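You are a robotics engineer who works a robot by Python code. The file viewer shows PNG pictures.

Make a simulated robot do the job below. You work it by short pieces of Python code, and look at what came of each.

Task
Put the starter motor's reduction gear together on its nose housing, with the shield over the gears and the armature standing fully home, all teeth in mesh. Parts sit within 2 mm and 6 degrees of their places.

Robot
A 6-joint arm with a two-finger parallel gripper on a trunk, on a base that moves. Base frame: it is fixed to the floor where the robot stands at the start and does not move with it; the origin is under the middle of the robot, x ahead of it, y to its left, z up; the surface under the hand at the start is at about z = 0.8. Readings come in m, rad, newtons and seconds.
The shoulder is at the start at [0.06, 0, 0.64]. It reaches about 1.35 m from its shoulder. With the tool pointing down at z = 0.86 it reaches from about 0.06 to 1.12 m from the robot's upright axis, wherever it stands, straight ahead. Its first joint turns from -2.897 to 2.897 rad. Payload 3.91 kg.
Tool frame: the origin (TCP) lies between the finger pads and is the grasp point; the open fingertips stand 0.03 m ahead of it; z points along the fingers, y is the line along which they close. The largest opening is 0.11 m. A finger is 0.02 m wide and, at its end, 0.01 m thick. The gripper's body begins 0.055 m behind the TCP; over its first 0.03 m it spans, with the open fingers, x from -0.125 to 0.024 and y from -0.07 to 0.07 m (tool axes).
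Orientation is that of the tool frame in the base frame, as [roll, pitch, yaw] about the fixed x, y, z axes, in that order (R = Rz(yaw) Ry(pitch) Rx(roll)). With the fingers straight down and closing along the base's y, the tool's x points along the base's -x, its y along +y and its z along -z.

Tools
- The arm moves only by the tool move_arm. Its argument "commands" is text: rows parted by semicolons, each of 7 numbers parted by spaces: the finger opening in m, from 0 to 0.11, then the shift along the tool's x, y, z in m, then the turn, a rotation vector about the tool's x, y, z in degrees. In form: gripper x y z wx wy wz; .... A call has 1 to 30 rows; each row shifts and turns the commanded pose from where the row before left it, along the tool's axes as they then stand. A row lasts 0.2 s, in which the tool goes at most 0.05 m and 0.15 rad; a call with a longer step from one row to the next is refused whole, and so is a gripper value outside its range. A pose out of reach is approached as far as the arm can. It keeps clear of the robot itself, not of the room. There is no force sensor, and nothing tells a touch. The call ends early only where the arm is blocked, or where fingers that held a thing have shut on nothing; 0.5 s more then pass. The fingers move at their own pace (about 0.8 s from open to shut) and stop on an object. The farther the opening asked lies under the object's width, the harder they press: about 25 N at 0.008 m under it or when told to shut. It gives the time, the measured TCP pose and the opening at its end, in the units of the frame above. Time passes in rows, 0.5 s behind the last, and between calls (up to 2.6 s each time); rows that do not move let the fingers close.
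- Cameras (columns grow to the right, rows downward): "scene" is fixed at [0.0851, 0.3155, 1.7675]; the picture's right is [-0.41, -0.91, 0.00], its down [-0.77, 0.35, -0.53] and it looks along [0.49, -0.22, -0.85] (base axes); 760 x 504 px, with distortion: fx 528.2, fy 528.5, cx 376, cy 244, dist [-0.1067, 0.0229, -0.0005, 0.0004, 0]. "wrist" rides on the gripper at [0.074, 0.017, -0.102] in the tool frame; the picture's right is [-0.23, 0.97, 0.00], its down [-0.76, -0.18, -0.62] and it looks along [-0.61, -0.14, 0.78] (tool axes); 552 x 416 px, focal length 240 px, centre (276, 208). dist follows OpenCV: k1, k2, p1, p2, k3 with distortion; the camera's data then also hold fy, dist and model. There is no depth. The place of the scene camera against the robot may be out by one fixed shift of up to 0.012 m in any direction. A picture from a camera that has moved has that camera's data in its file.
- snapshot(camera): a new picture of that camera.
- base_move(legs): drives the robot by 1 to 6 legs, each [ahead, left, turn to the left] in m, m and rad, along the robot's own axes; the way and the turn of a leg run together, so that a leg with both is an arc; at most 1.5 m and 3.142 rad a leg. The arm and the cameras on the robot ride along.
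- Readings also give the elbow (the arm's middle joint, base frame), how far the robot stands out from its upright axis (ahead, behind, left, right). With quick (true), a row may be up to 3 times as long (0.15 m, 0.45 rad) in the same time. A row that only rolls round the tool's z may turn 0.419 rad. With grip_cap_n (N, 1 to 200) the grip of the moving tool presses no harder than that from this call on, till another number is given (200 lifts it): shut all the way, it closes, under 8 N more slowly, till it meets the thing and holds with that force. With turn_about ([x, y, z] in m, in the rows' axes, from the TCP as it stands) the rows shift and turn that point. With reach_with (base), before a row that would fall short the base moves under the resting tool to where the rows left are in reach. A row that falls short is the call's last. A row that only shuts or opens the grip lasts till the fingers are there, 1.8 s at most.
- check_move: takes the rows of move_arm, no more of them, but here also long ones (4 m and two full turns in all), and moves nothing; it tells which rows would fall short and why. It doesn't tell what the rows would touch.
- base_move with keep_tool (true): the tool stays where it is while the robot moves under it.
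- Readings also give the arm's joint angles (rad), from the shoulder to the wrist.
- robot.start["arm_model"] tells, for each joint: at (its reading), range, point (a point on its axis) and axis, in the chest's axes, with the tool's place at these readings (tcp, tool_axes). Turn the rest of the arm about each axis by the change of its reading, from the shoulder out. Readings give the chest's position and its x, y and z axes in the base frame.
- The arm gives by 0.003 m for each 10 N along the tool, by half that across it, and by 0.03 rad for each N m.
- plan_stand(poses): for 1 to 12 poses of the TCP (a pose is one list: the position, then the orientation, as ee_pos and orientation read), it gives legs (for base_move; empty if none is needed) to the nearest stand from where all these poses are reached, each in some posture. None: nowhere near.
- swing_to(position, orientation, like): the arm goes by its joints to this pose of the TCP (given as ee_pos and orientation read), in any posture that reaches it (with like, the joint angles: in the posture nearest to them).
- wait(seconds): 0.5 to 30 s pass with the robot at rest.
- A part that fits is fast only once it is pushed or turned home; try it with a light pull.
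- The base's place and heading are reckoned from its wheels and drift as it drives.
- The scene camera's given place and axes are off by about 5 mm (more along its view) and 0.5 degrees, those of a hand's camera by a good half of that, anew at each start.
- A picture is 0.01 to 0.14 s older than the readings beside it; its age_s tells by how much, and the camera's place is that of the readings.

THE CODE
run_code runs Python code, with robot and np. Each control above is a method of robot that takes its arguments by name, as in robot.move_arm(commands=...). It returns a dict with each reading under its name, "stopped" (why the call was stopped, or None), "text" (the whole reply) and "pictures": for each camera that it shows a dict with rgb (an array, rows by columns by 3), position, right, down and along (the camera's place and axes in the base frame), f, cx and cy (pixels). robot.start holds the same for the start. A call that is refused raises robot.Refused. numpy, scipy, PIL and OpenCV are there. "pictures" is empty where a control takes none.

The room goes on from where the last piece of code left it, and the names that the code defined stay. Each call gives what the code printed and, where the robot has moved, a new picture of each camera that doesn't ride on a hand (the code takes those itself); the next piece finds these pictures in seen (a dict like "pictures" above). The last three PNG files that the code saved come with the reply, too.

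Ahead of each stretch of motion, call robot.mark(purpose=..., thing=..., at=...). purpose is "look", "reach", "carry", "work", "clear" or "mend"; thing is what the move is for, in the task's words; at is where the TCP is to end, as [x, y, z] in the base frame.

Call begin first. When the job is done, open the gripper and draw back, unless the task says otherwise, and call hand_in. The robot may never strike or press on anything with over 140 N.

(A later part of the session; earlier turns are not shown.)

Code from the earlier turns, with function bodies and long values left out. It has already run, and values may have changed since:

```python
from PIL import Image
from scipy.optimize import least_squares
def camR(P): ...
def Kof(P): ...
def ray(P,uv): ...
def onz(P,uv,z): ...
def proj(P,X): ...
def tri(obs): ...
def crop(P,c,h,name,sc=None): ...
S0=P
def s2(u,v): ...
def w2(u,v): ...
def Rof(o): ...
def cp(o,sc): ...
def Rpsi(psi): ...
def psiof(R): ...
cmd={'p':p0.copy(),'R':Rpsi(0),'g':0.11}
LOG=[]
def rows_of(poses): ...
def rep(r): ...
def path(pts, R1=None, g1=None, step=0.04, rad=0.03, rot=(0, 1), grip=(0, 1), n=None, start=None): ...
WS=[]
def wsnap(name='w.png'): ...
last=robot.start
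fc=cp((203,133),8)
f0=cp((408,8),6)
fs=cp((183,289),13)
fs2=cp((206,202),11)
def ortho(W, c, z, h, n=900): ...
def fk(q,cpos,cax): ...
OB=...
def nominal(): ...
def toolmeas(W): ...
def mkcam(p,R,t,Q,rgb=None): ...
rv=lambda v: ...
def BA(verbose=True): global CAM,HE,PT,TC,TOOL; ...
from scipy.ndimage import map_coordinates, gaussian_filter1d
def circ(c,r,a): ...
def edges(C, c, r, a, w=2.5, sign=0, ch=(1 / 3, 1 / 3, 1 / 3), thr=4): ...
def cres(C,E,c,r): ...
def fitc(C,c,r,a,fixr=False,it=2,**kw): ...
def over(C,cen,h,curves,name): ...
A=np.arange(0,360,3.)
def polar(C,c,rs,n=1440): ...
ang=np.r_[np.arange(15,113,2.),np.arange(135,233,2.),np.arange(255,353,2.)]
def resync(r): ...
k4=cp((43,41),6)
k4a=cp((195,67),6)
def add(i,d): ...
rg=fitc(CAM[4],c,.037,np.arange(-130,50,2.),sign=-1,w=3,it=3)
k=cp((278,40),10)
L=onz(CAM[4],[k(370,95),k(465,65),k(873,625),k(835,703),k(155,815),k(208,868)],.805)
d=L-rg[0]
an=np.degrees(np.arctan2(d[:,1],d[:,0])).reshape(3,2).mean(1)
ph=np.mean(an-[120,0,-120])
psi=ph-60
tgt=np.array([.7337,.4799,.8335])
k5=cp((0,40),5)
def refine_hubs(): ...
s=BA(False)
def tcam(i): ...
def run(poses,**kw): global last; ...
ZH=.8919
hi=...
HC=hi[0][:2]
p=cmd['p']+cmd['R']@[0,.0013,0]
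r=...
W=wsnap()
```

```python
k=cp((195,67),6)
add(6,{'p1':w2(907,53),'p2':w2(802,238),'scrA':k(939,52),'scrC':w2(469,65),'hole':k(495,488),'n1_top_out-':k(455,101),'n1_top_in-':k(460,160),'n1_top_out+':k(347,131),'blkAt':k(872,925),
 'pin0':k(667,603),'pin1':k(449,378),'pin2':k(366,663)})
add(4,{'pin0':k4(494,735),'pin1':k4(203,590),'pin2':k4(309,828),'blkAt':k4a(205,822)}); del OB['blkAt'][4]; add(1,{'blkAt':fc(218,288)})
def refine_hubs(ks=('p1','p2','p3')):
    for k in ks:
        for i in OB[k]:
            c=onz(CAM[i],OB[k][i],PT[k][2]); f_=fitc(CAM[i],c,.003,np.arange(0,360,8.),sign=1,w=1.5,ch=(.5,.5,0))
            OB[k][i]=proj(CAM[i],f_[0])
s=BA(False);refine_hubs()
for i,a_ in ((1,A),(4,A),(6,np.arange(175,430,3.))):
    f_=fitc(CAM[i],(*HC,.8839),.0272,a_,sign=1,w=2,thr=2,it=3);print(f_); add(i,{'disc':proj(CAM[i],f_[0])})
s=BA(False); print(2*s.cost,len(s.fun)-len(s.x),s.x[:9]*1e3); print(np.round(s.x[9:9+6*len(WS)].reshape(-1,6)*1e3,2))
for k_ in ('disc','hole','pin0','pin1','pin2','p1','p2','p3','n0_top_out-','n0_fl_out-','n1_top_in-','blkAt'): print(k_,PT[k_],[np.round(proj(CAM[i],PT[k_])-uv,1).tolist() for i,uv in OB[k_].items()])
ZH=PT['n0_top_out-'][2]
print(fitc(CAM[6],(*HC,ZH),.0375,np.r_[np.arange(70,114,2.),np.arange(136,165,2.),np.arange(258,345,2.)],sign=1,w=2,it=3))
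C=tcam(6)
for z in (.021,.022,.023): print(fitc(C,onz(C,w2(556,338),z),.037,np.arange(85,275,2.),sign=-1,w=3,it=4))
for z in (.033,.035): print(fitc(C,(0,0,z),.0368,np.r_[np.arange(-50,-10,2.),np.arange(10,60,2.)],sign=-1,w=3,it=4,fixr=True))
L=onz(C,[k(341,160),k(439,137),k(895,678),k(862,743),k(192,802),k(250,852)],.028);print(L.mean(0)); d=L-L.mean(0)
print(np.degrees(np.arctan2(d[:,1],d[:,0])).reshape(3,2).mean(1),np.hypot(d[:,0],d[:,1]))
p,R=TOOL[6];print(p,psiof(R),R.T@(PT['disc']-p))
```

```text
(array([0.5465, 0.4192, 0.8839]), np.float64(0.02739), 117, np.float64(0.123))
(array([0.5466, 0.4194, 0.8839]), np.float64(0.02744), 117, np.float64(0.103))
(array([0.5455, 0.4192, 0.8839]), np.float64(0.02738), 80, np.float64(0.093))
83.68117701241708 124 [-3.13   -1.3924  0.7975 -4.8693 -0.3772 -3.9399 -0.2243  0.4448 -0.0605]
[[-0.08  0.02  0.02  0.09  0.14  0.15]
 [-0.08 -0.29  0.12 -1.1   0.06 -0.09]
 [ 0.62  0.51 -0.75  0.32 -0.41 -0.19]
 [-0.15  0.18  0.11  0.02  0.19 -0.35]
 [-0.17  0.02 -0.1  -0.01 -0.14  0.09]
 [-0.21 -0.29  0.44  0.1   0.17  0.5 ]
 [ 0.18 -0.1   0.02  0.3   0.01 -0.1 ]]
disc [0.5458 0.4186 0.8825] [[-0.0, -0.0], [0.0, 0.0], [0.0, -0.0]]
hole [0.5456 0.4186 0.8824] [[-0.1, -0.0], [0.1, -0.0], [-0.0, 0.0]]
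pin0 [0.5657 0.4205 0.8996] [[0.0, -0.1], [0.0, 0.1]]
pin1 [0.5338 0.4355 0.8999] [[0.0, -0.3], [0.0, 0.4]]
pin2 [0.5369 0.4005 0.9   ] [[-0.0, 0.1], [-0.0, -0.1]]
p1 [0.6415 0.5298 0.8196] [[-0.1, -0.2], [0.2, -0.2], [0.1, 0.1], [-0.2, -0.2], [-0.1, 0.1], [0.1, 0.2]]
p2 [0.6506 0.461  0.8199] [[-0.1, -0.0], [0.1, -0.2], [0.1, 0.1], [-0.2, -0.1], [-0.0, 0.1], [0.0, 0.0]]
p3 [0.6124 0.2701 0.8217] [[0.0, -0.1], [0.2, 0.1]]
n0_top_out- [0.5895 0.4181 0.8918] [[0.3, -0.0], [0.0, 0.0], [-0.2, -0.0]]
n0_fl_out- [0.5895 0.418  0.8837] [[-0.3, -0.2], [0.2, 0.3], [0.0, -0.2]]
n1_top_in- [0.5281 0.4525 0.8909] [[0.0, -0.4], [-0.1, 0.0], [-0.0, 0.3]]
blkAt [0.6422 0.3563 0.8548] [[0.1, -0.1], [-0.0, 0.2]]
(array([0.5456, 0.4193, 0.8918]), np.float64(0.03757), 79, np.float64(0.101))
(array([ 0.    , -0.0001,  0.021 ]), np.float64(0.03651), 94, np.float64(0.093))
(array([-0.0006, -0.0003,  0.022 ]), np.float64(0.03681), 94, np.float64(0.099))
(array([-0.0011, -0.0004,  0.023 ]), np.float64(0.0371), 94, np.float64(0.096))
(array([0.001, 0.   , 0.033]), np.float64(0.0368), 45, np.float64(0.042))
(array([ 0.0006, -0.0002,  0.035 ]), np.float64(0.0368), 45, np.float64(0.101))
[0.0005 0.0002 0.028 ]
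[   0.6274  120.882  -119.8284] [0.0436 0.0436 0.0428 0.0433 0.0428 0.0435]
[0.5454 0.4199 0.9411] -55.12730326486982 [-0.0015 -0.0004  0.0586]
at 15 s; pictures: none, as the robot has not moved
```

```python
ZF=.8828; HC=np.array([.5457,.4187])
def newcam(W):
    p,R=toolmeas(W); return mkcam(p,R,*HE,W['rgb']),p,R
r=run(path([cmd['p']+[.0003,-.0011,-.011]],Rpsi(-54.5),step=0.006))
W=wsnap(None); C,p,R=newcam(W)
f_=fitc(C,(*HC,ZF),.0275,np.arange(185,425,3.),sign=1,w=2,thr=2,it=3);print(f_,p,psiof(R),'need',(f_[0]-(p+R@[0.0002,-.0001,.035]))*1e3)
crop(W,(278,150),83,'a.png')
```

```text
t 16.2 pos [0.5468 0.4185 0.9312] psi -54.58 err mm [-0.9  0.   0.2] rot err deg [ 0.15  0.29 -0.08] grip 0.0734 stopped None
wrist pic 7
(array([0.547 , 0.4189, 0.8828]), np.float64(0.02739), 74, np.float64(0.077)) [0.547  0.4185 0.9308] -54.626880420477235 need [  0.3795   0.1888 -12.9594]
a.png origin 195 67 scale 6
at 16 s; pictures: scene, a.png
```

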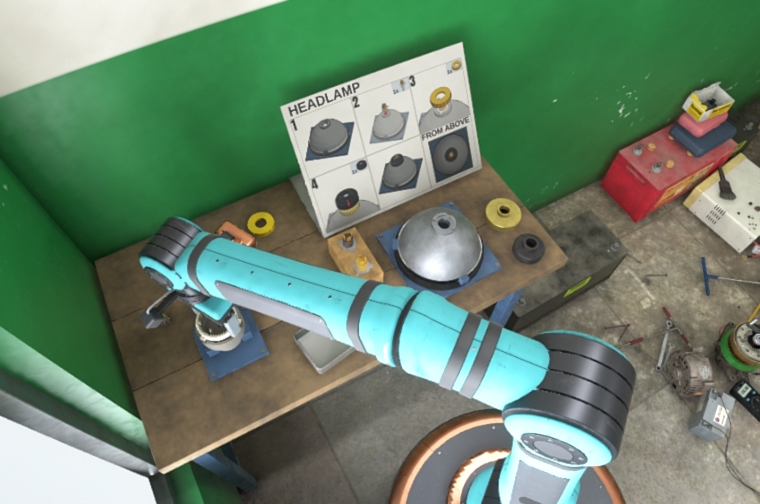

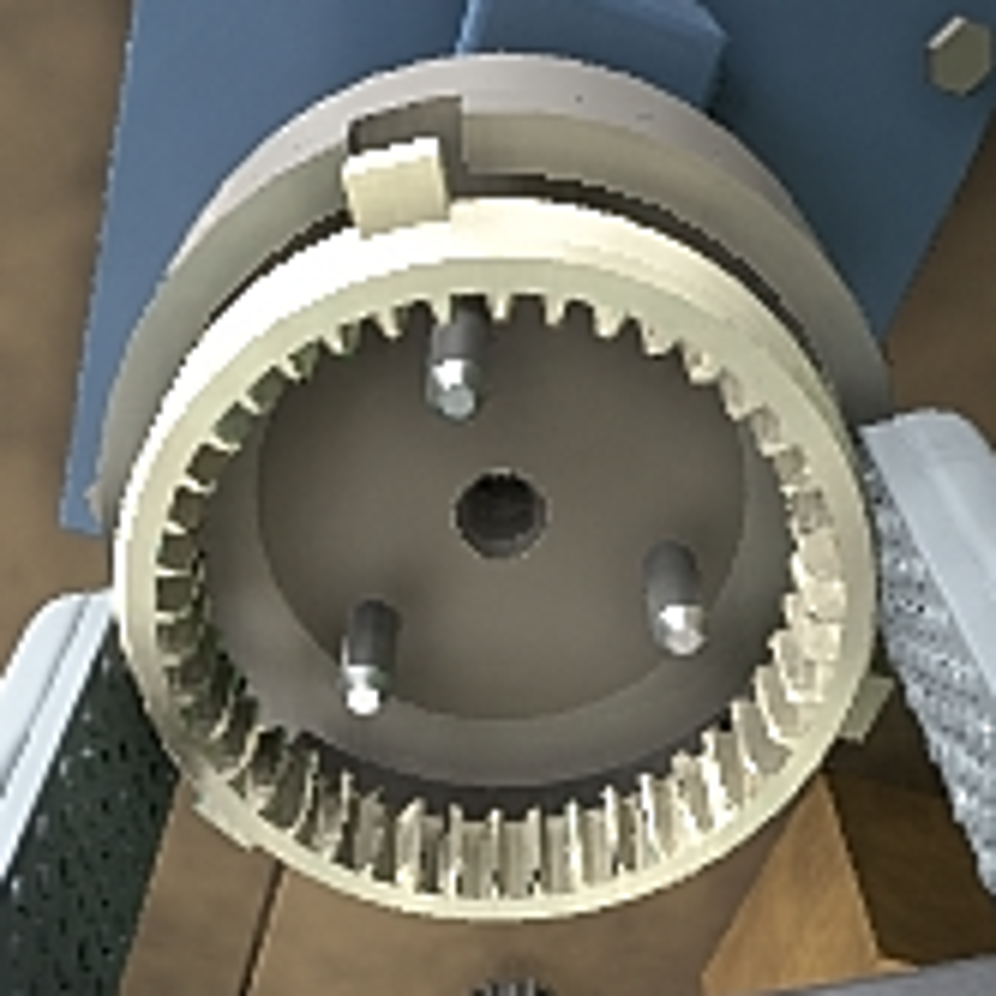

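```python
r=run(path([cmd['p']+[.0003,.0002,-.0095]],step=0.004))
W=wsnap(None); C,p,R=newcam(W)
f_=fitc(C,(*HC,ZF),.0275,np.arange(185,425,3.),sign=1,w=2,thr=2,it=3);print(f_,p,psiof(R),'need',(f_[0]-(p+R@[0.0002,-.0001,.035]))*1e3)
C=tcam(-1);print(fitc(C,(0,0,.022),.037,np.arange(85,275,2.),sign=-1,w=2,it=4))
crop(W,(278,150),83,'a.png')
```

```text
t 17.3 pos [0.5463 0.4179 0.9235] psi -54.58 err mm [-1.7 -0.8  2. ] rot err deg [ 0.05  0.22 -0.08] grip 0.0736 stopped None
wrist pic 8
(array([0.546 , 0.4194, 0.8828]), np.float64(0.02752), 68, np.float64(0.093)) [0.5465 0.4185 0.9234] -54.57087648470628 need [-0.1986  0.7778 -5.6432]
(array([-0.0013, -0.0003,  0.022 ]), np.float64(0.03668), 92, np.float64(0.087))
a.png origin 195 67 scale 6
at 17 s; pictures: scene, a.png
```

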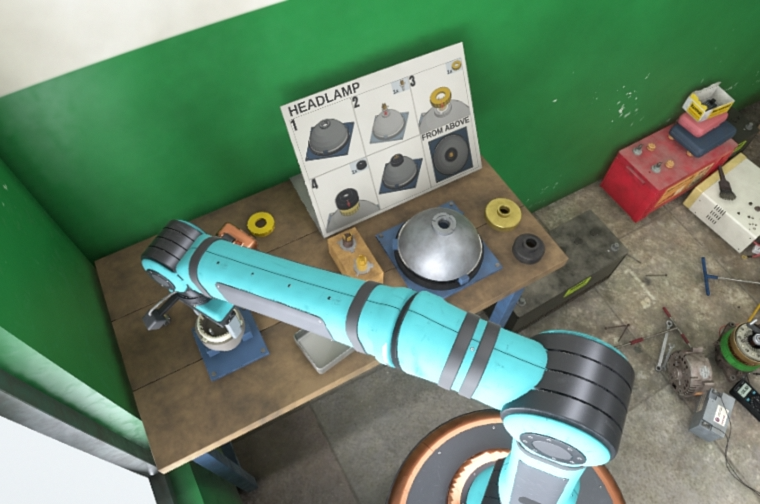

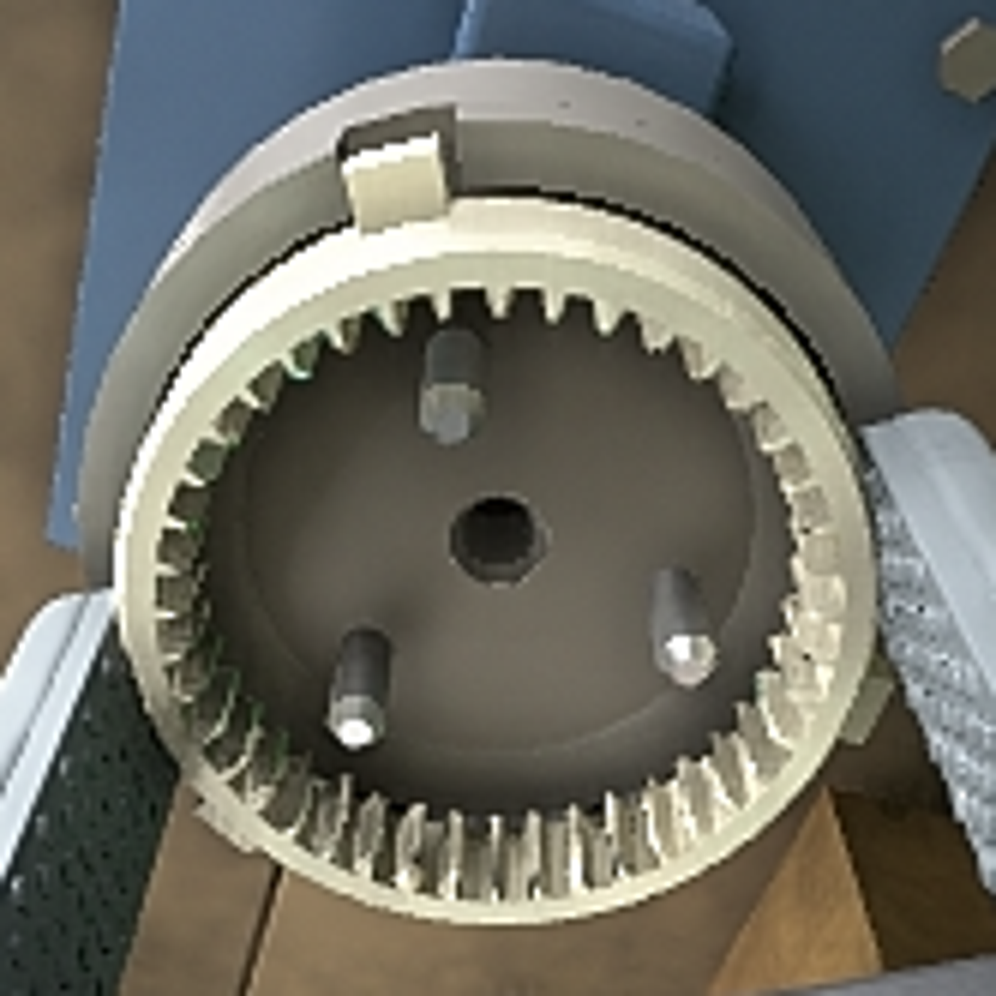

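```python
p=cmd['p'].copy();R=cmd['R'];g=cmd['g'];d=np.array([-.0003,.0009,0])
r=run([(p+d*.6+[0,0,.0015],R,g),(p+d+[0,0,.0015],R,g),(p+d+[0,0,.0007],R,g),(p+d,R,g)])
W=wsnap(None); C,p,R=newcam(W)
f_=fitc(C,(*HC,ZF),.0275,np.arange(185,425,3.),sign=1,w=2,thr=2,it=3);print(f_,p,psiof(R),'need',(f_[0]-(p+R@[0.0002,-.0001,.035]))*1e3)
C=tcam(-1);print(fitc(C,(0,0,.022),.037,np.arange(85,275,2.),sign=-1,w=2,it=4))
crop(W,(278,150),83,'a.png')
```

```text
t 18.1 pos [0.5473 0.4199 0.9236] psi -54.58 err mm [-0.4  0.3  2.1] rot err deg [ 0.12  0.13 -0.08] grip 0.0733 stopped None
wrist pic 9
(array([0.5464, 0.4193, 0.8828]), np.float64(0.02773), 68, np.float64(0.144)) [0.5464 0.4193 0.9237] -54.59928071133828 need [ 0.3064 -0.1816 -5.8978]
(array([-0.0013, -0.0003,  0.022 ]), np.float64(0.03667), 89, np.float64(0.084))
a.png origin 195 67 scale 6
at 18 s; pictures: scene, a.png
```

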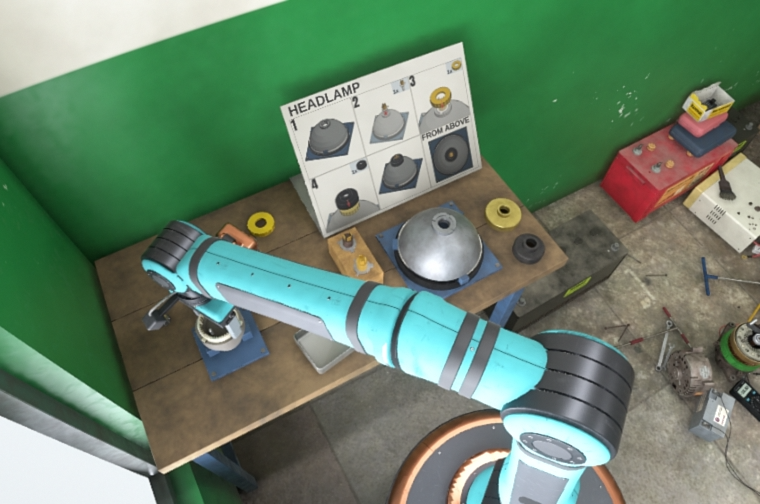

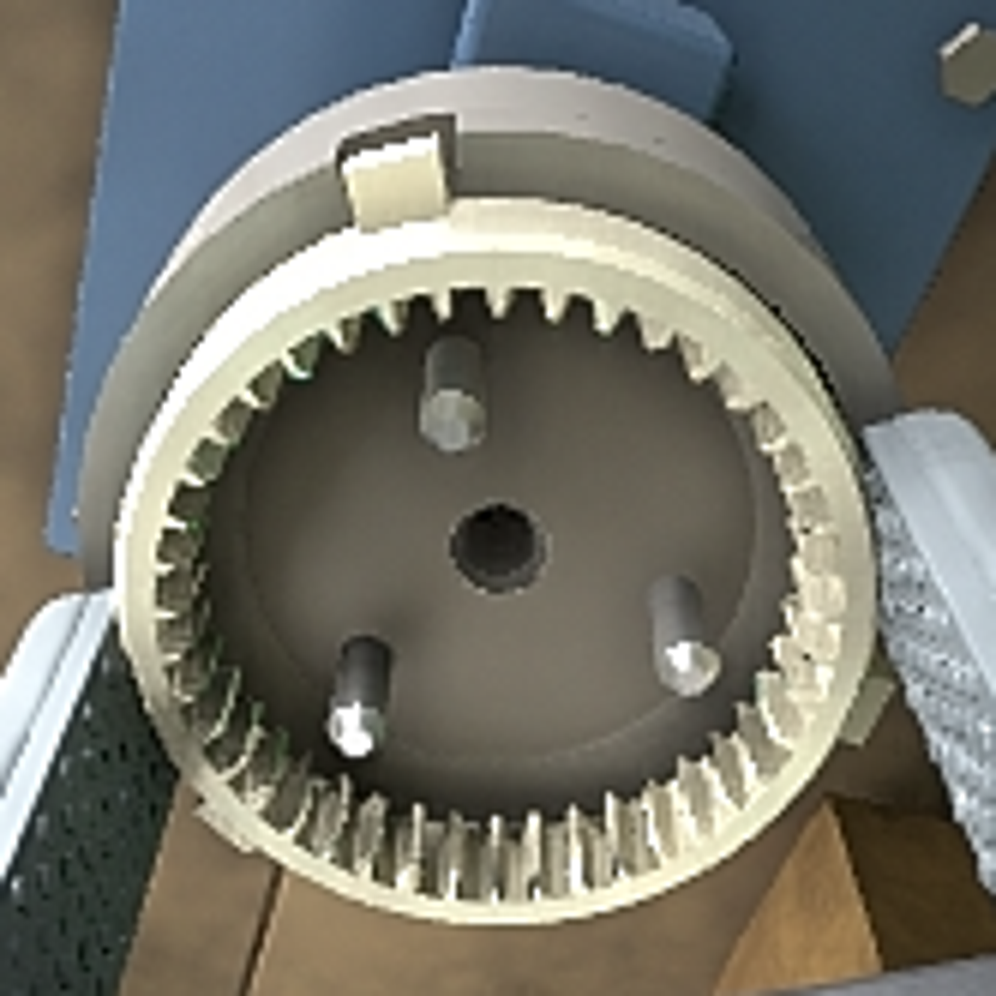

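```python
for i in (6,7,8,9):
    C=tcam(i); p,R=toolmeas(WS[i]); z=p[2]-.8915
    f_=fitc(C,(0,0,z),.043,np.r_[np.arange(-70,-10,2.),np.arange(10,70,2.)],sign=0,w=2,thr=2,it=3); print(i,f_, 'z for r=.043',(z-HE[0][2])*.043/f_[1]+HE[0][2], p[2])
Image.fromarray(np.hstack([np.array(crop(WS[9],(218,170),25,None,14)),np.array(crop(WS[9],(340,150),25,None,14))])).save('a.png')
crop(seen['scene'],(218,325),36,'b.png')
```

```text
6 (array([-0.001 , -0.0003,  0.0496]), np.float64(0.04311), 56, np.float64(0.085)) z for r=.043 0.049254339233790925 0.9411390374176698
7 (array([0.0003, 0.0005, 0.0393]), np.float64(0.043), 56, np.float64(0.094)) z for r=.043 0.039253979877901565 0.9307539798779015
8 (array([0.0013, 0.0004, 0.0319]), np.float64(0.04283), 57, np.float64(0.07)) z for r=.043 0.03245914384003058 0.9234310098928231
9 (array([0.0001, 0.0001, 0.0322]), np.float64(0.04328), 58, np.float64(0.052)) z for r=.043 0.031334492062882593 0.9236970364267383
b.png origin 182 289 scale 13
at 18 s; pictures: a.png, b.png
```

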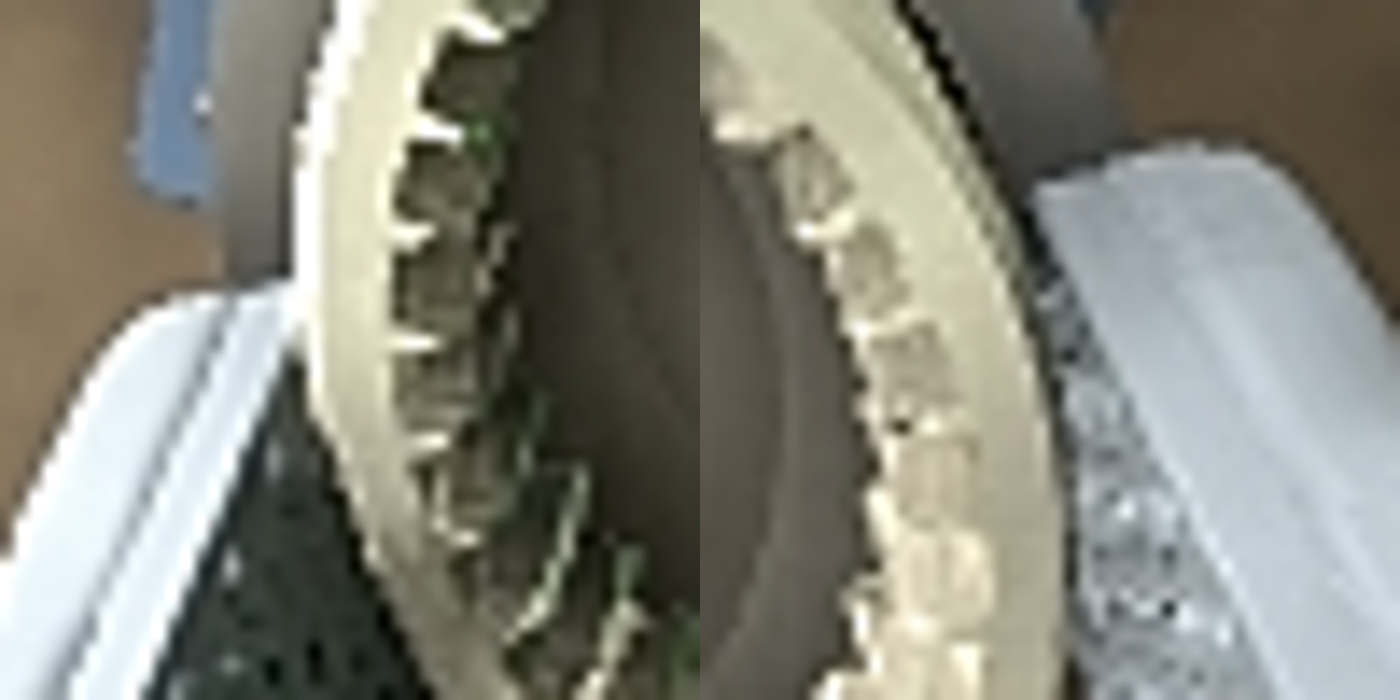

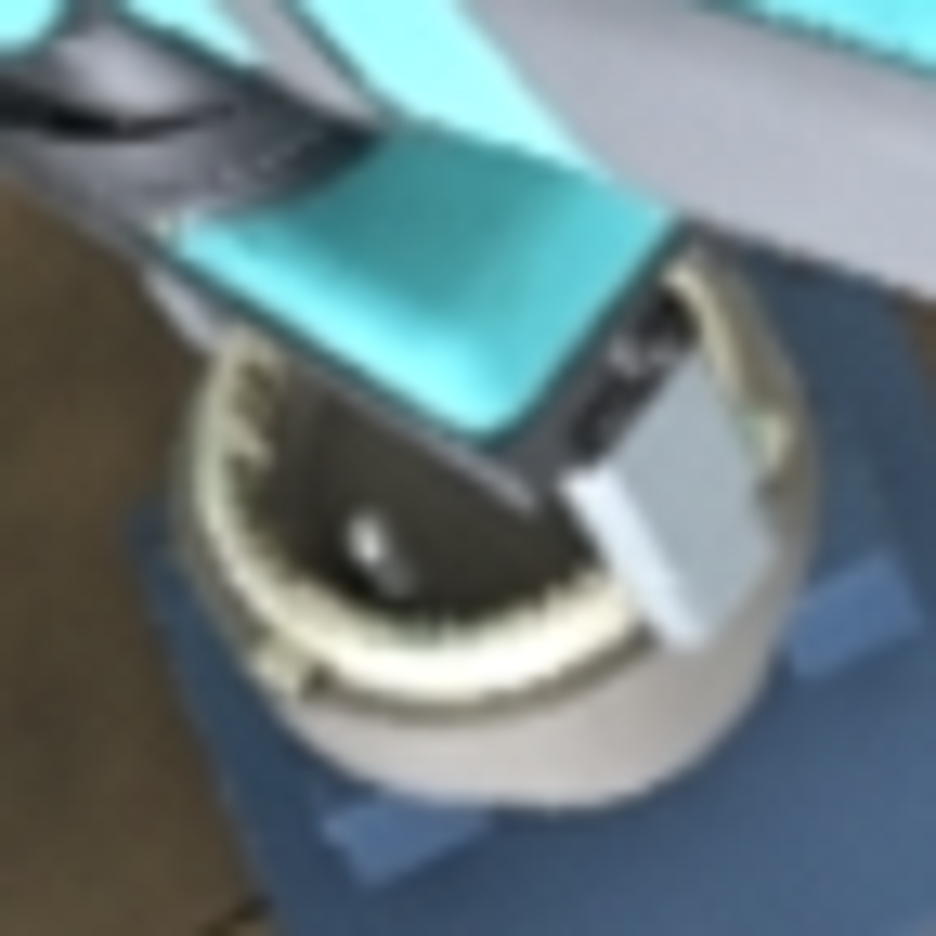

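```python
p=cmd['p'].copy();R=cmd['R']
robot.mark(purpose='clear',thing='ring gear',at=(p+[0,0,.016]).tolist())
r=run([(p+[0,0,.0015],R,.074),(p+[0,0,.0025],R,.084),(p+[0,0,.003],R,.084),(p+[0,0,.009],R,.084),(p+[0,0,.016],R,.084)])
W=wsnap(None); C,p,R=newcam(W)
f_=fitc(C,(*HC,ZF),.0275,np.arange(185,425,3.),sign=1,w=2,thr=2,it=3);print(f_,p,psiof(R))
for z in (.895,.897,.899,.901):print(fitc(C,(*HC,z),.0368,np.r_[np.arange(-140,-125,2.),np.arange(-105,-5,2.),np.arange(15,35,2.)],sign=-1,w=3,it=4))
crop(W,(278,150),83,'a.png')
```

```text
t 19.6 pos [0.5477 0.4201 0.9375] psi -54.58 err mm [-0.   0.5  0. ] rot err deg [ 0.05  0.22 -0.08] grip 0.0843 stopped None
wrist pic 10
(array([0.5466, 0.4193, 0.8828]), np.float64(0.02763), 73, np.float64(0.089)) [0.5479 0.4193 0.9381] -54.58888500117092
(array([0.5466, 0.4187, 0.895 ]), np.float64(0.03715), 67, np.float64(0.09))
(array([0.5463, 0.4197, 0.897 ]), np.float64(0.03663), 67, np.float64(0.09))
(array([0.5459, 0.4206, 0.899 ]), np.float64(0.03611), 67, np.float64(0.088))
(array([0.5443, 0.422 , 0.901 ]), np.float64(0.03674), 66, np.float64(0.242))
a.png origin 195 67 scale 6
at 20 s; pictures: scene, a.png
```

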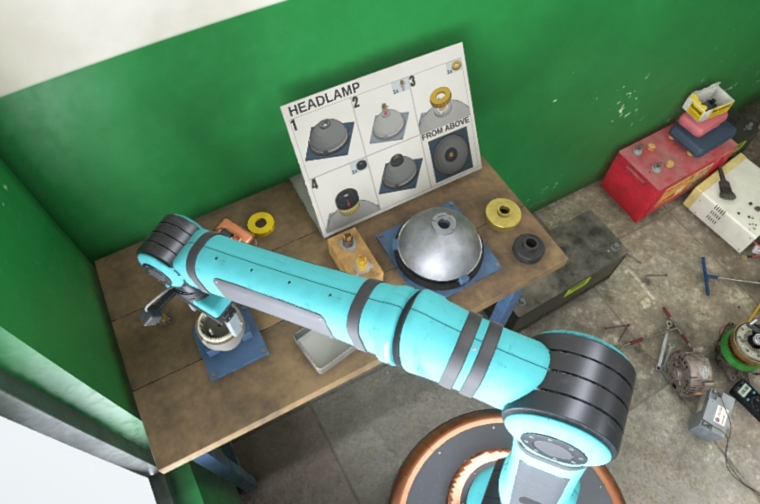

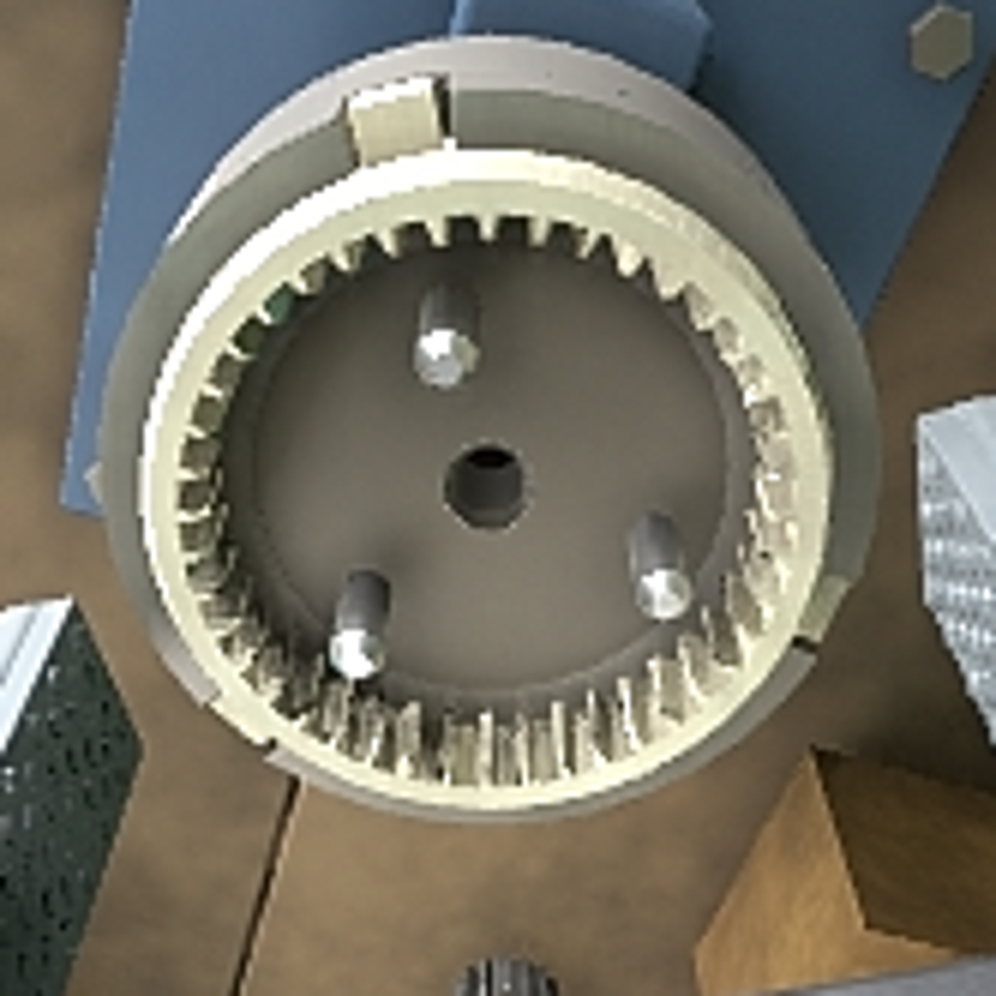

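```python
k=cp((195,67),6)
add(7,{'scrA':k(960,56),'pin0':k(683,638),'pin1':k(456,402),'pin2':k(363,701),'hole':k(501,514)})
add(10,{'scrA':k(942,43),'pin0':k(665,604),'pin1':k(442,373),'pin2':k(356,666),'hole':k(487,487)})
for i in (7,8,9,10):
    C,p,R=newcam(WS[i]); add(i,{'p1':proj(C,PT['p1']),'p2':proj(C,PT['p2'])})
    f_=fitc(C,(*HC,ZF),.0275,np.arange(185,425,3.),sign=1,w=2,thr=2,it=3); add(i,{'disc':proj(C,f_[0])})
s=BA(False);refine_hubs();s=BA(False);refine_hubs();s=BA(False)
def summ(s,ks):
    print(round(2*s.cost,1),len(s.fun)-len(s.x),s.x[:9]*1e3)
    for k_ in ks: print(k_,PT[k_],round(max(np.abs(proj(CAM[i],PT[k_])-uv).max() for i,uv in OB[k_].items()),2))
summ(s,('disc','hole','pin0','pin1','pin2','p1','p2','p3','shield','n0_top_out-'))
# scene camera
SO={'p1':s2(210,634),'p2':fs(143,152),'p3':fs2(912,892),'hole':fs(475,465),'scrB':fs(792,243),'scrC':s2(468,917),'blkAt':fs2(386,838),'shield':fs2(605,225)}
def scam(x):
    Cm=camR(S0)@rv(x[3:]); return dict(S0,position=S0['position']+x[:3],right=Cm[:,0],down=Cm[:,1],along=Cm[:,2])
ss=least_squares(lambda x:np.r_[x[:3]/.008,x[3:]/.008,np.concatenate([(proj(scam(x),PT[k_])-uv)/.3 for k_,uv in SO.items()])],np.zeros(6),x_scale=1e-3)
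SC=scam(ss.x);print(ss.x,np.round(ss.fun[6:]*.3,1))
print('shaft',tri([(SC,fs2(358,342)),(CAM[1],fc(324,792))]))
print('comm',tri([(SC,fs2(381,395)),(CAM[1],fc(334,722))]))
print('blk',onz(CAM[1],fc(538,293),PT['blkAt'][2]),onz(CAM[0],[f0(708,293),f0(642,545),f0(805,187)],PT['blkAt'][2]))
AC=np.array([.6735,.3295])
over(CAM[1],(250,200),45,[circ((*AC,z),r_,A) for z,r_ in [(.865,.025),(.905,.025),(.92,.014),(.937,.014),(.955,.004)]],'a.png')
ims=[ortho(CAM[i],PT[k_],.810,.018,330) for k_ in ('p1','p2') for i in (2,3,4,10)]
Image.fromarray(np.vstack([np.hstack(ims[:4]),np.hstack(ims[4:])])).save('b.png')
Image.fromarray(ortho(CAM[10],PT['disc'],.8965,.05,1000)).save('c.png')
```

```text
107.8 168 [-3.024  -1.1945  0.6705 -4.4843 -0.8577 -3.7739 -0.2127  0.4873 -0.0478]
disc [0.5463 0.4193 0.8832] 0.14
hole [0.5462 0.4194 0.8832] 0.25
pin0 [0.5662 0.4214 0.9004] 0.29
pin1 [0.5345 0.4362 0.9009] 0.52
pin2 [0.5376 0.4014 0.9009] 0.25
p1 [0.6416 0.5301 0.8199] 0.24
p2 [0.6508 0.4614 0.8203] 0.19
p3 [0.6124 0.2703 0.8215] 0.17
shield [0.7854 0.2799 0.8126] 0.05
n0_top_out- [0.5897 0.4186 0.8921] 0.3
[-0.0043 -0.003   0.0077 -0.0037 -0.0008 -0.0103] [ 0.1 -0.3  0.1 -0.1  0.1 -0.2 -0.  -0.1  0.4  0.4 -0.   0.4 -0.4 -0.3
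 -0.3  0.3]
shaft (array([0.6742, 0.3298, 0.9568]), [array([ 0.02, -0.1 ]), array([-0.09, -0.12])])
comm (array([0.674 , 0.3294, 0.9403]), [array([ 0.03, -0.11]), array([-0.1 , -0.13])])
blk [0.7019 0.3635 0.8553] [[0.6469 0.2972 0.8553]
 [0.7073 0.3035 0.8553]
 [0.6284 0.3105 0.8553]]
a.png origin 205 155 scale 11
at 20 s; pictures: a.png, b.png, c.png
```

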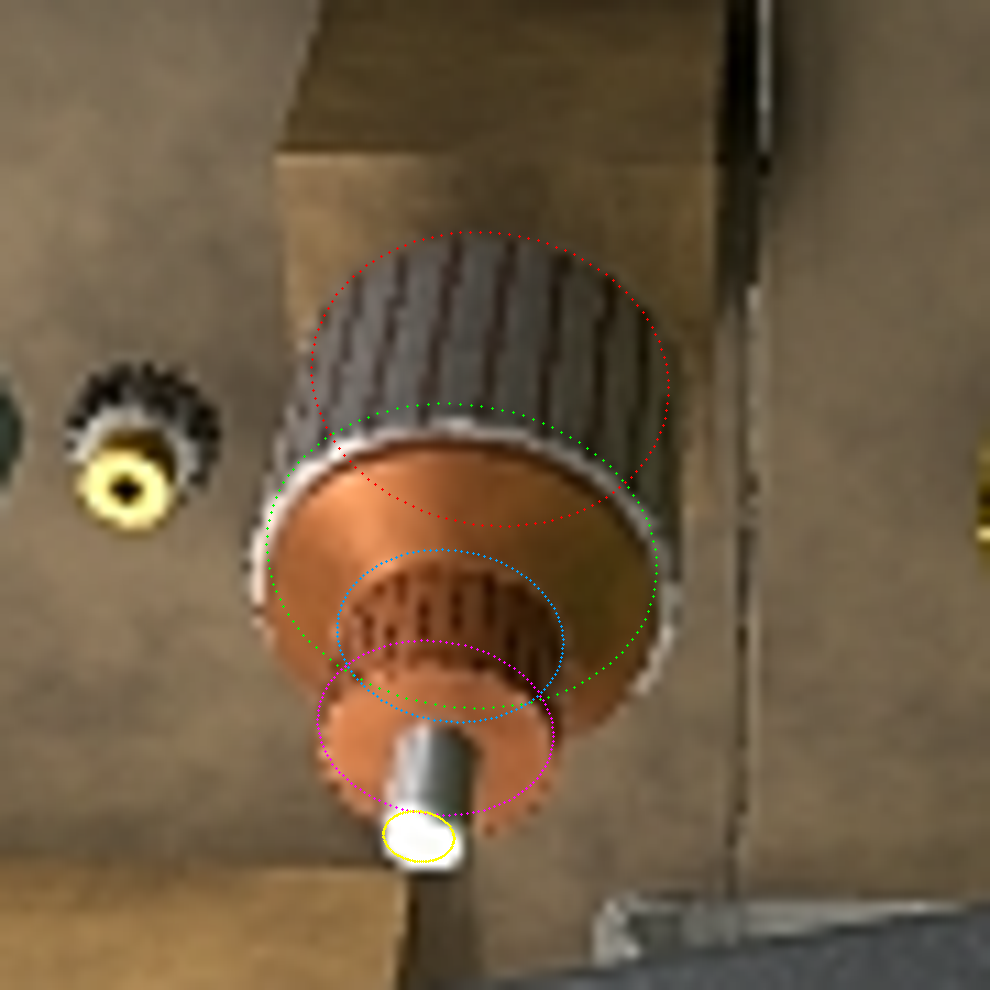

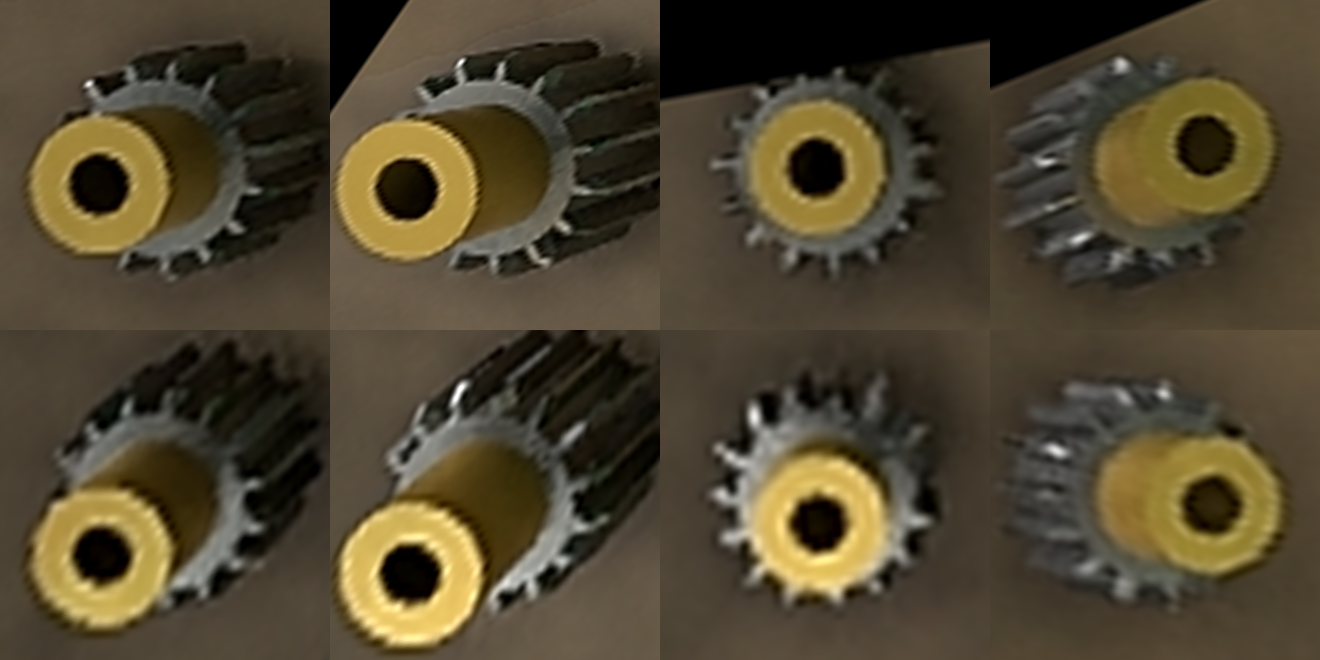

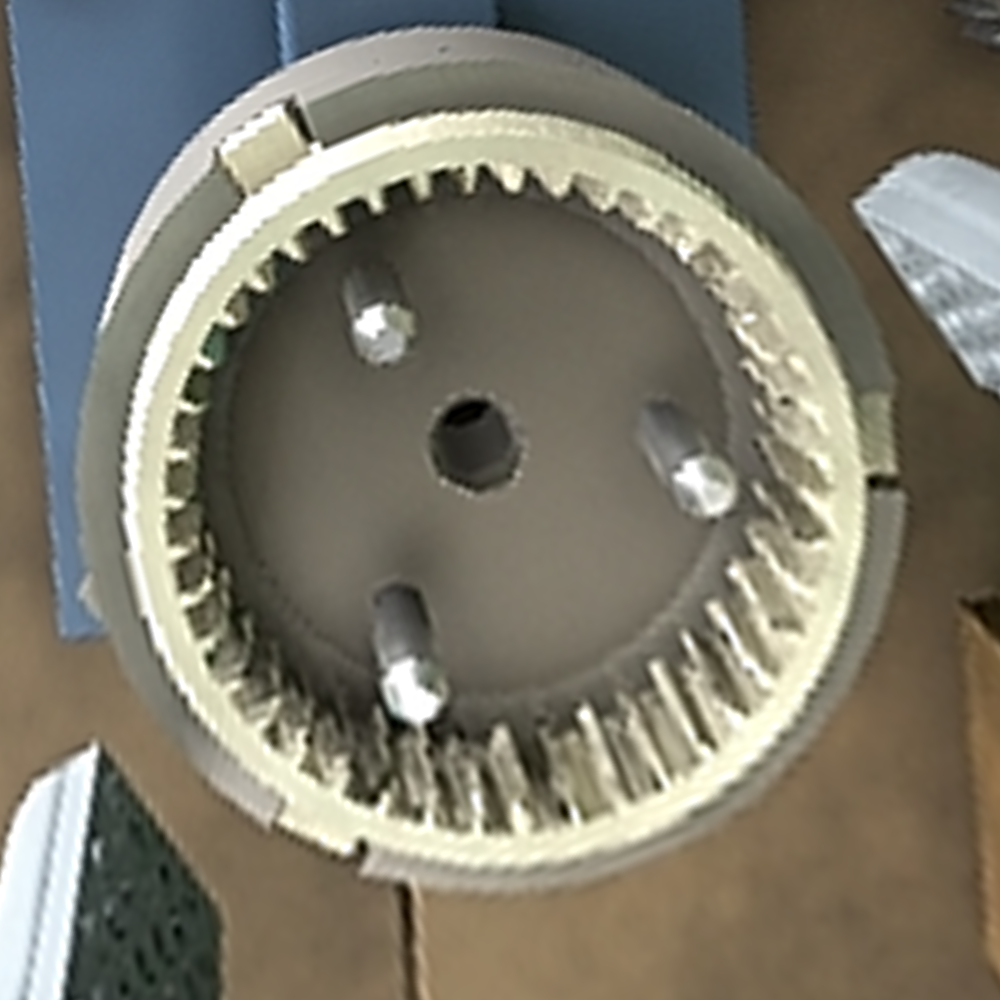

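```python
def phase(C,c,rs,N,a0=0,a1=360,ch=(0,0,1.)):
    a=np.arange(a0,a1,.25); G=C['rgb'].astype(float)@np.array(ch)
    I=np.mean([map_coordinates(G,proj(C,circ(c,r,a)).T[::-1],order=3,mode='nearest') for r in rs],0)
    I=I-gaussian_filter1d(I,360/N*4*.6); w=np.ones(len(a)) if a1-a0>=360 else np.hanning(len(a))**.5
    F=(w*I*np.exp(1j*N*np.radians(a))).sum()/w.sum(); return round(np.degrees(np.angle(F))/N%(360/N),2),round(abs(F),1)
HC=PT['disc'][:2].copy();ZF=PT['disc'][2]
rc=fitc(CAM[10],(*HC,.8963),.0368,np.r_[np.arange(-140,-125,2.),np.arange(-105,-5,2.),np.arange(15,35,2.)],sign=-1,w=3,it=4);print(rc)
for a0,a1 in ((0,360),(90,160),(150,220),(210,280),(280,350),(-30,40),(30,100)): print('ring',a0,a1,phase(CAM[10],(*rc[0][:2],.897),[.0315,.032],42,a0,a1,ch=(.5,.5,0)))
for j in range(3):
    d=PT['pin%d'%j]-PT['disc'];print(np.hypot(*d[:2]),np.degrees(np.arctan2(d[1],d[0])))
for k_,i,a0,a1 in (('p1',2,-110,130),('p1',3,-110,130),('p1',4,170,370),('p2',2,-90,160),('p2',3,-90,160),('p2',5,-90,160),('p2',4,140,400),('p3',0,150,330),('p3',1,0,180)):
    print(k_,i,phase(CAM[i],PT[k_]-[0,0,.01],[.0102,.0108,.0114],15,a0,a1), fitc(CAM[i],PT[k_],.007,A,sign=-1,w=1.5,ch=(.5,.5,0)))
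```

```text
(array([0.5461, 0.4193, 0.8963]), np.float64(0.03676), 67, np.float64(0.087))
ring 0 360 (np.float64(0.33), np.float64(16.8))
ring 90 160 (np.float64(0.28), np.float64(28.7))
ring 150 220 (np.float64(8.46), np.float64(22.2))
ring 210 280 (np.float64(8.46), np.float64(25.1))
ring 280 350 (np.float64(8.29), np.float64(15.5))
ring -30 40 (np.float64(0.14), np.float64(15.0))
ring 30 100 (np.float64(2.34), np.float64(23.3))
0.020028127139939043 5.8181872803532935
0.02056774182953595 124.95162563311705
0.01992312132583937 -115.84434375009425
p1 2 (np.float64(7.85), np.float64(7.4)) (array([0.6415, 0.5301, 0.8199]), np.float64(0.00708), 118, np.float64(0.058))
p1 3 (np.float64(8.64), np.float64(7.5)) (array([0.6417, 0.5301, 0.8199]), np.float64(0.00705), 120, np.float64(0.044))
p1 4 (np.float64(9.46), np.float64(13.2)) (array([0.6418, 0.5301, 0.8199]), np.float64(0.00704), 117, np.float64(0.068))
p2 2 (np.float64(8.75), np.float64(6.7)) (array([0.6506, 0.4611, 0.8203]), np.float64(0.00709), 119, np.float64(0.102))
p2 3 (np.float64(11.11), np.float64(9.0)) (array([0.6509, 0.4615, 0.8203]), np.float64(0.00712), 120, np.float64(0.069))
p2 5 (np.float64(9.63), np.float64(12.8)) (array([0.6508, 0.4615, 0.8203]), np.float64(0.00708), 120, np.float64(0.054))
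p2 4 (np.float64(11.37), np.float64(25.0)) (array([0.651 , 0.4611, 0.8203]), np.float64(0.00727), 113, np.float64(0.242))
p3 0 (np.float64(15.33), np.float64(22.0)) (array([0.6125, 0.2704, 0.8215]), np.float64(0.00702), 120, np.float64(0.122))
p3 1 (np.float64(22.29), np.float64(8.4)) (array([0.6121, 0.2706, 0.8215]), np.float64(0.00728), 118, np.float64(0.233))
at 20 s; pictures: none, as the robot has not moved
```

```python
def onx(C,uv,x):
    d=ray(C,uv);o=C['position'];return (o+d*((x-o[0])/d[:,0])[:,None])
for x in (.02,.024): print(onx(TC,[w2(103,661),w2(190,540),w2(945,418),w2(1072,540),w2(0,810),w2(110,680),w2(1103,590)],x))
S10=dict(SC,rgb=seen['scene']['rgb']);p,R=TOOL[10]
def box(x,y,z,p,R):
    o=[];t=np.linspace(0,1,25)
    for a in range(2):
        for b in range(2):
            o+=[np.c_[x[0]+t*(x[1]-x[0]),t*0+y[a],t*0+z[b]],np.c_[t*0+x[a],y[0]+t*(y[1]-y[0]),t*0+z[b]],np.c_[t*0+x[a],t*0+y[b],z[0]+t*(z[1]-z[0])]]
    return np.vstack(o)@R.T+p
def hand(p,R): return [box((-.024,.024),(-.06,.06),(-.055,-.11),p,R),box((-.125,-.07),(-.04,.04),(-.08,-.14),p,R),box((-.021,.021),(-.021,.021),(-.023,0),p+R@HE[0],R@HE[1])]
over(S10,(195,275),71,hand(p,R),'a.png');over(SC,(460,80),71,hand(*TOOL[0]),'b.png');
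for l in LOG: 
    r=l[1];print(np.round(psiof(Rof(r['orientation']))),np.round(r['stands out'][0]-r['ee_pos'][0],3),np.round(r['stands out'][2]-r['ee_pos'][1]-.002,3))
```

```text
[[ 0.02   -0.0585 -0.0718]
 [ 0.02   -0.0583 -0.0521]
 [ 0.02    0.0573 -0.0516]
 [ 0.02    0.0576 -0.0712]
 [ 0.02   -0.058  -0.0876]
 [ 0.02   -0.055  -0.0745]
 [ 0.02    0.0561 -0.0766]]
[[ 0.024  -0.0527 -0.0741]
 [ 0.024  -0.0525 -0.056 ]
 [ 0.024   0.054  -0.0555]
 [ 0.024   0.0543 -0.0736]
 [ 0.024  -0.0522 -0.0887]
 [ 0.024  -0.0495 -0.0766]
 [ 0.024   0.0529 -0.0785]]
a.png origin 124 204 scale 7
b.png origin 389 9 scale 7
-70.0 0.091 0.098
-76.0 0.081 0.099
-76.0 0.08 0.1
-67.0 0.096 0.097
-64.0 0.101 0.096
-64.0 0.101 0.095
-55.0 0.116 0.093
-55.0 0.115 0.094
-55.0 0.116 0.094
-55.0 0.115 0.092
-55.0 0.115 0.092
at 20 s; pictures: a.png, b.png
```

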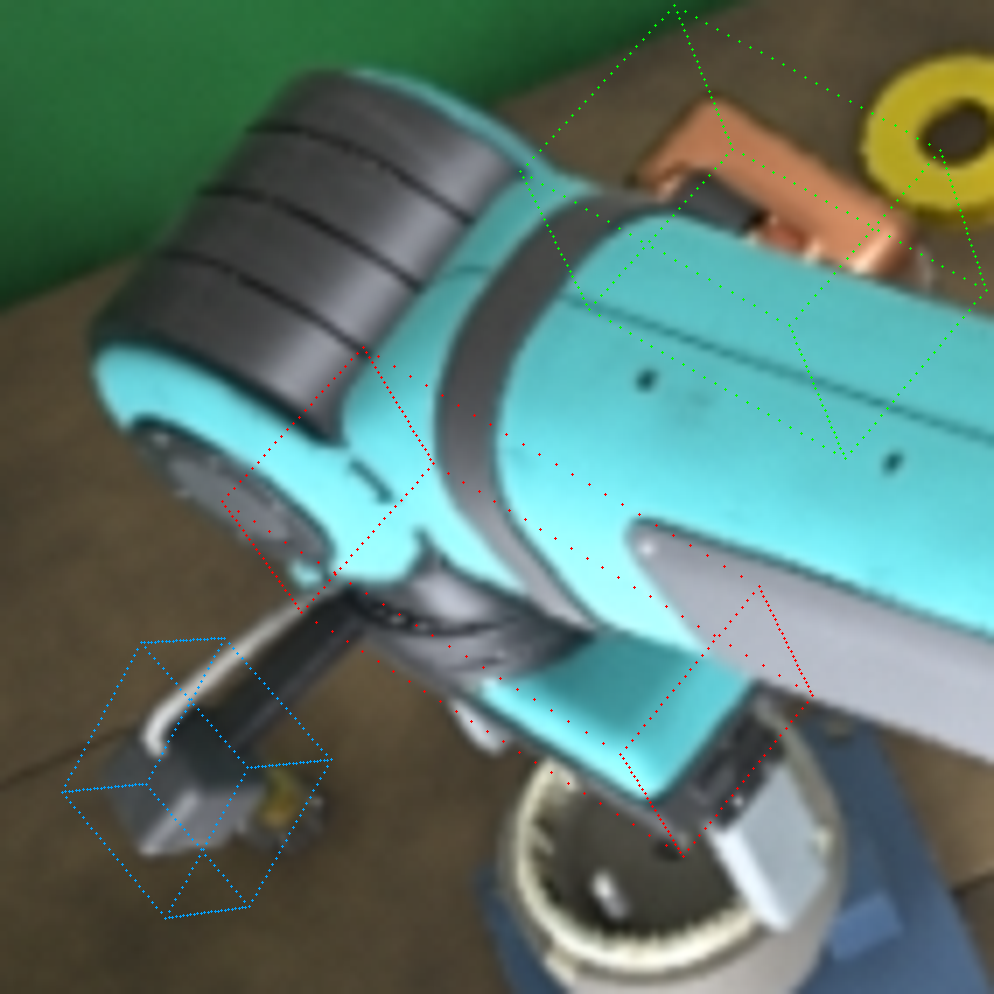

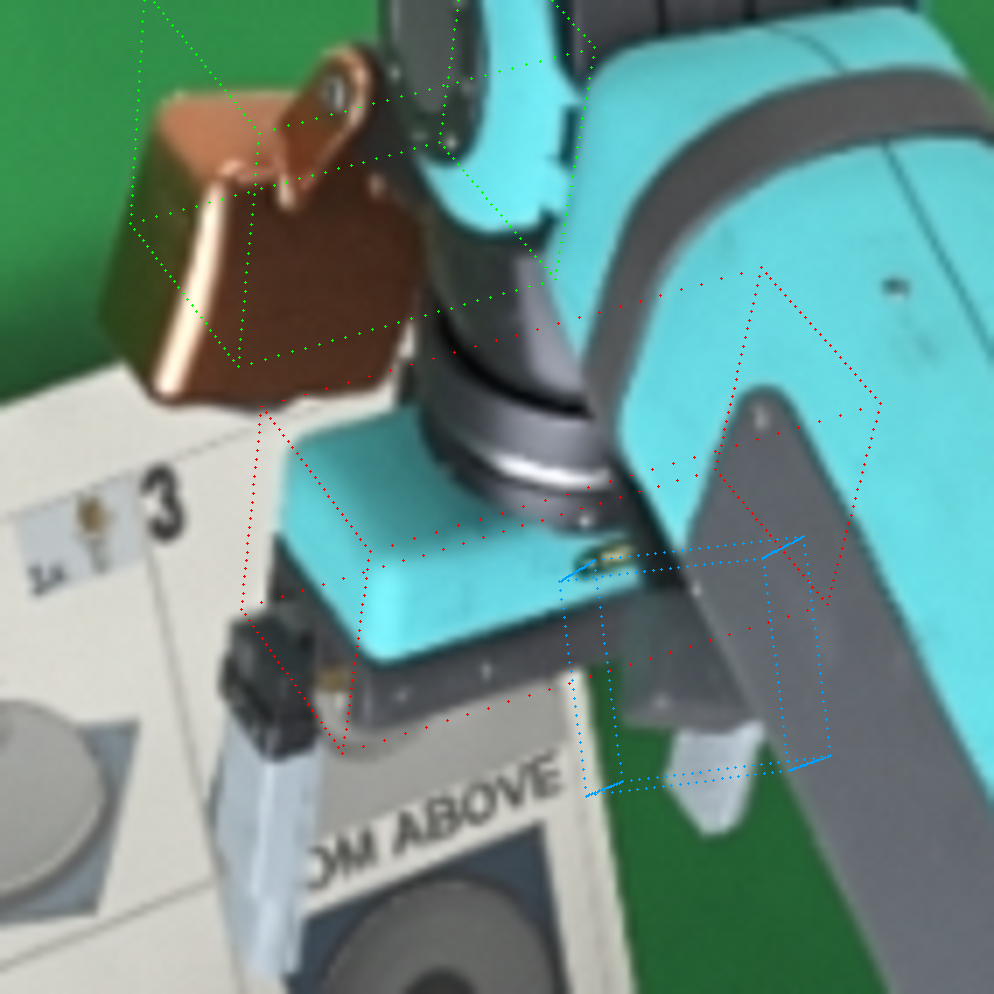

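```python
tgt=np.array([*PT['p2'][:2],.8425])
robot.mark(purpose='reach',thing='planet gear',at=tgt.tolist())
p=cmd['p']
r=run(path([p+[0,0,.02],(*tgt[:2],.955),tgt+[0,0,.0005]],Rpsi(-25),0.03,step=0.035,rad=.035,rot=(.03,.55),grip=(.05,.5)))
W=wsnap()
def hub_in_tool(i=-1,z=.0222,guess=None):
    C=tcam(i); c=np.array([0,0,z]) if guess is None else guess
    f1=fitc(C,c,.00705,A,sign=-1,w=4,ch=(.5,.5,-1),it=3); f2=fitc(C,f1[0],.0031,np.arange(0,360,8.),sign=1,w=2,ch=(.5,.5,0),it=3)
    f1=fitc(C,f2[0],.00705,A,sign=-1,w=1.5,ch=(.5,.5,0),it=2)
    print('hub',f1,'bore',f2); return f2[0]
C,p,R=newcam(W); c=hub_in_tool(guess=R.T@(PT['p2']-p)); print(R.T@(PT['p2']-p))
crop(W,(278,165),41,'a.png')
```

```text
t 21.9 pos [0.6491 0.4621 0.8433] psi -25.07 err mm [-1.7  0.7  0.3] rot err deg [ 0.16 -0.01 -0.07] grip 0.0299 stopped None
wrist pic 11
hub (array([-0.0014,  0.0004,  0.0229]), np.float64(0.00711), 107, np.float64(0.068)) bore (array([-0.0015,  0.0003,  0.0229]), np.float64(0.00318), 45, np.float64(0.031))
[-0.0017 -0.0005  0.0229]
a.png origin 237 124 scale 12
at 22 s; pictures: scene, w.png, a.png
```

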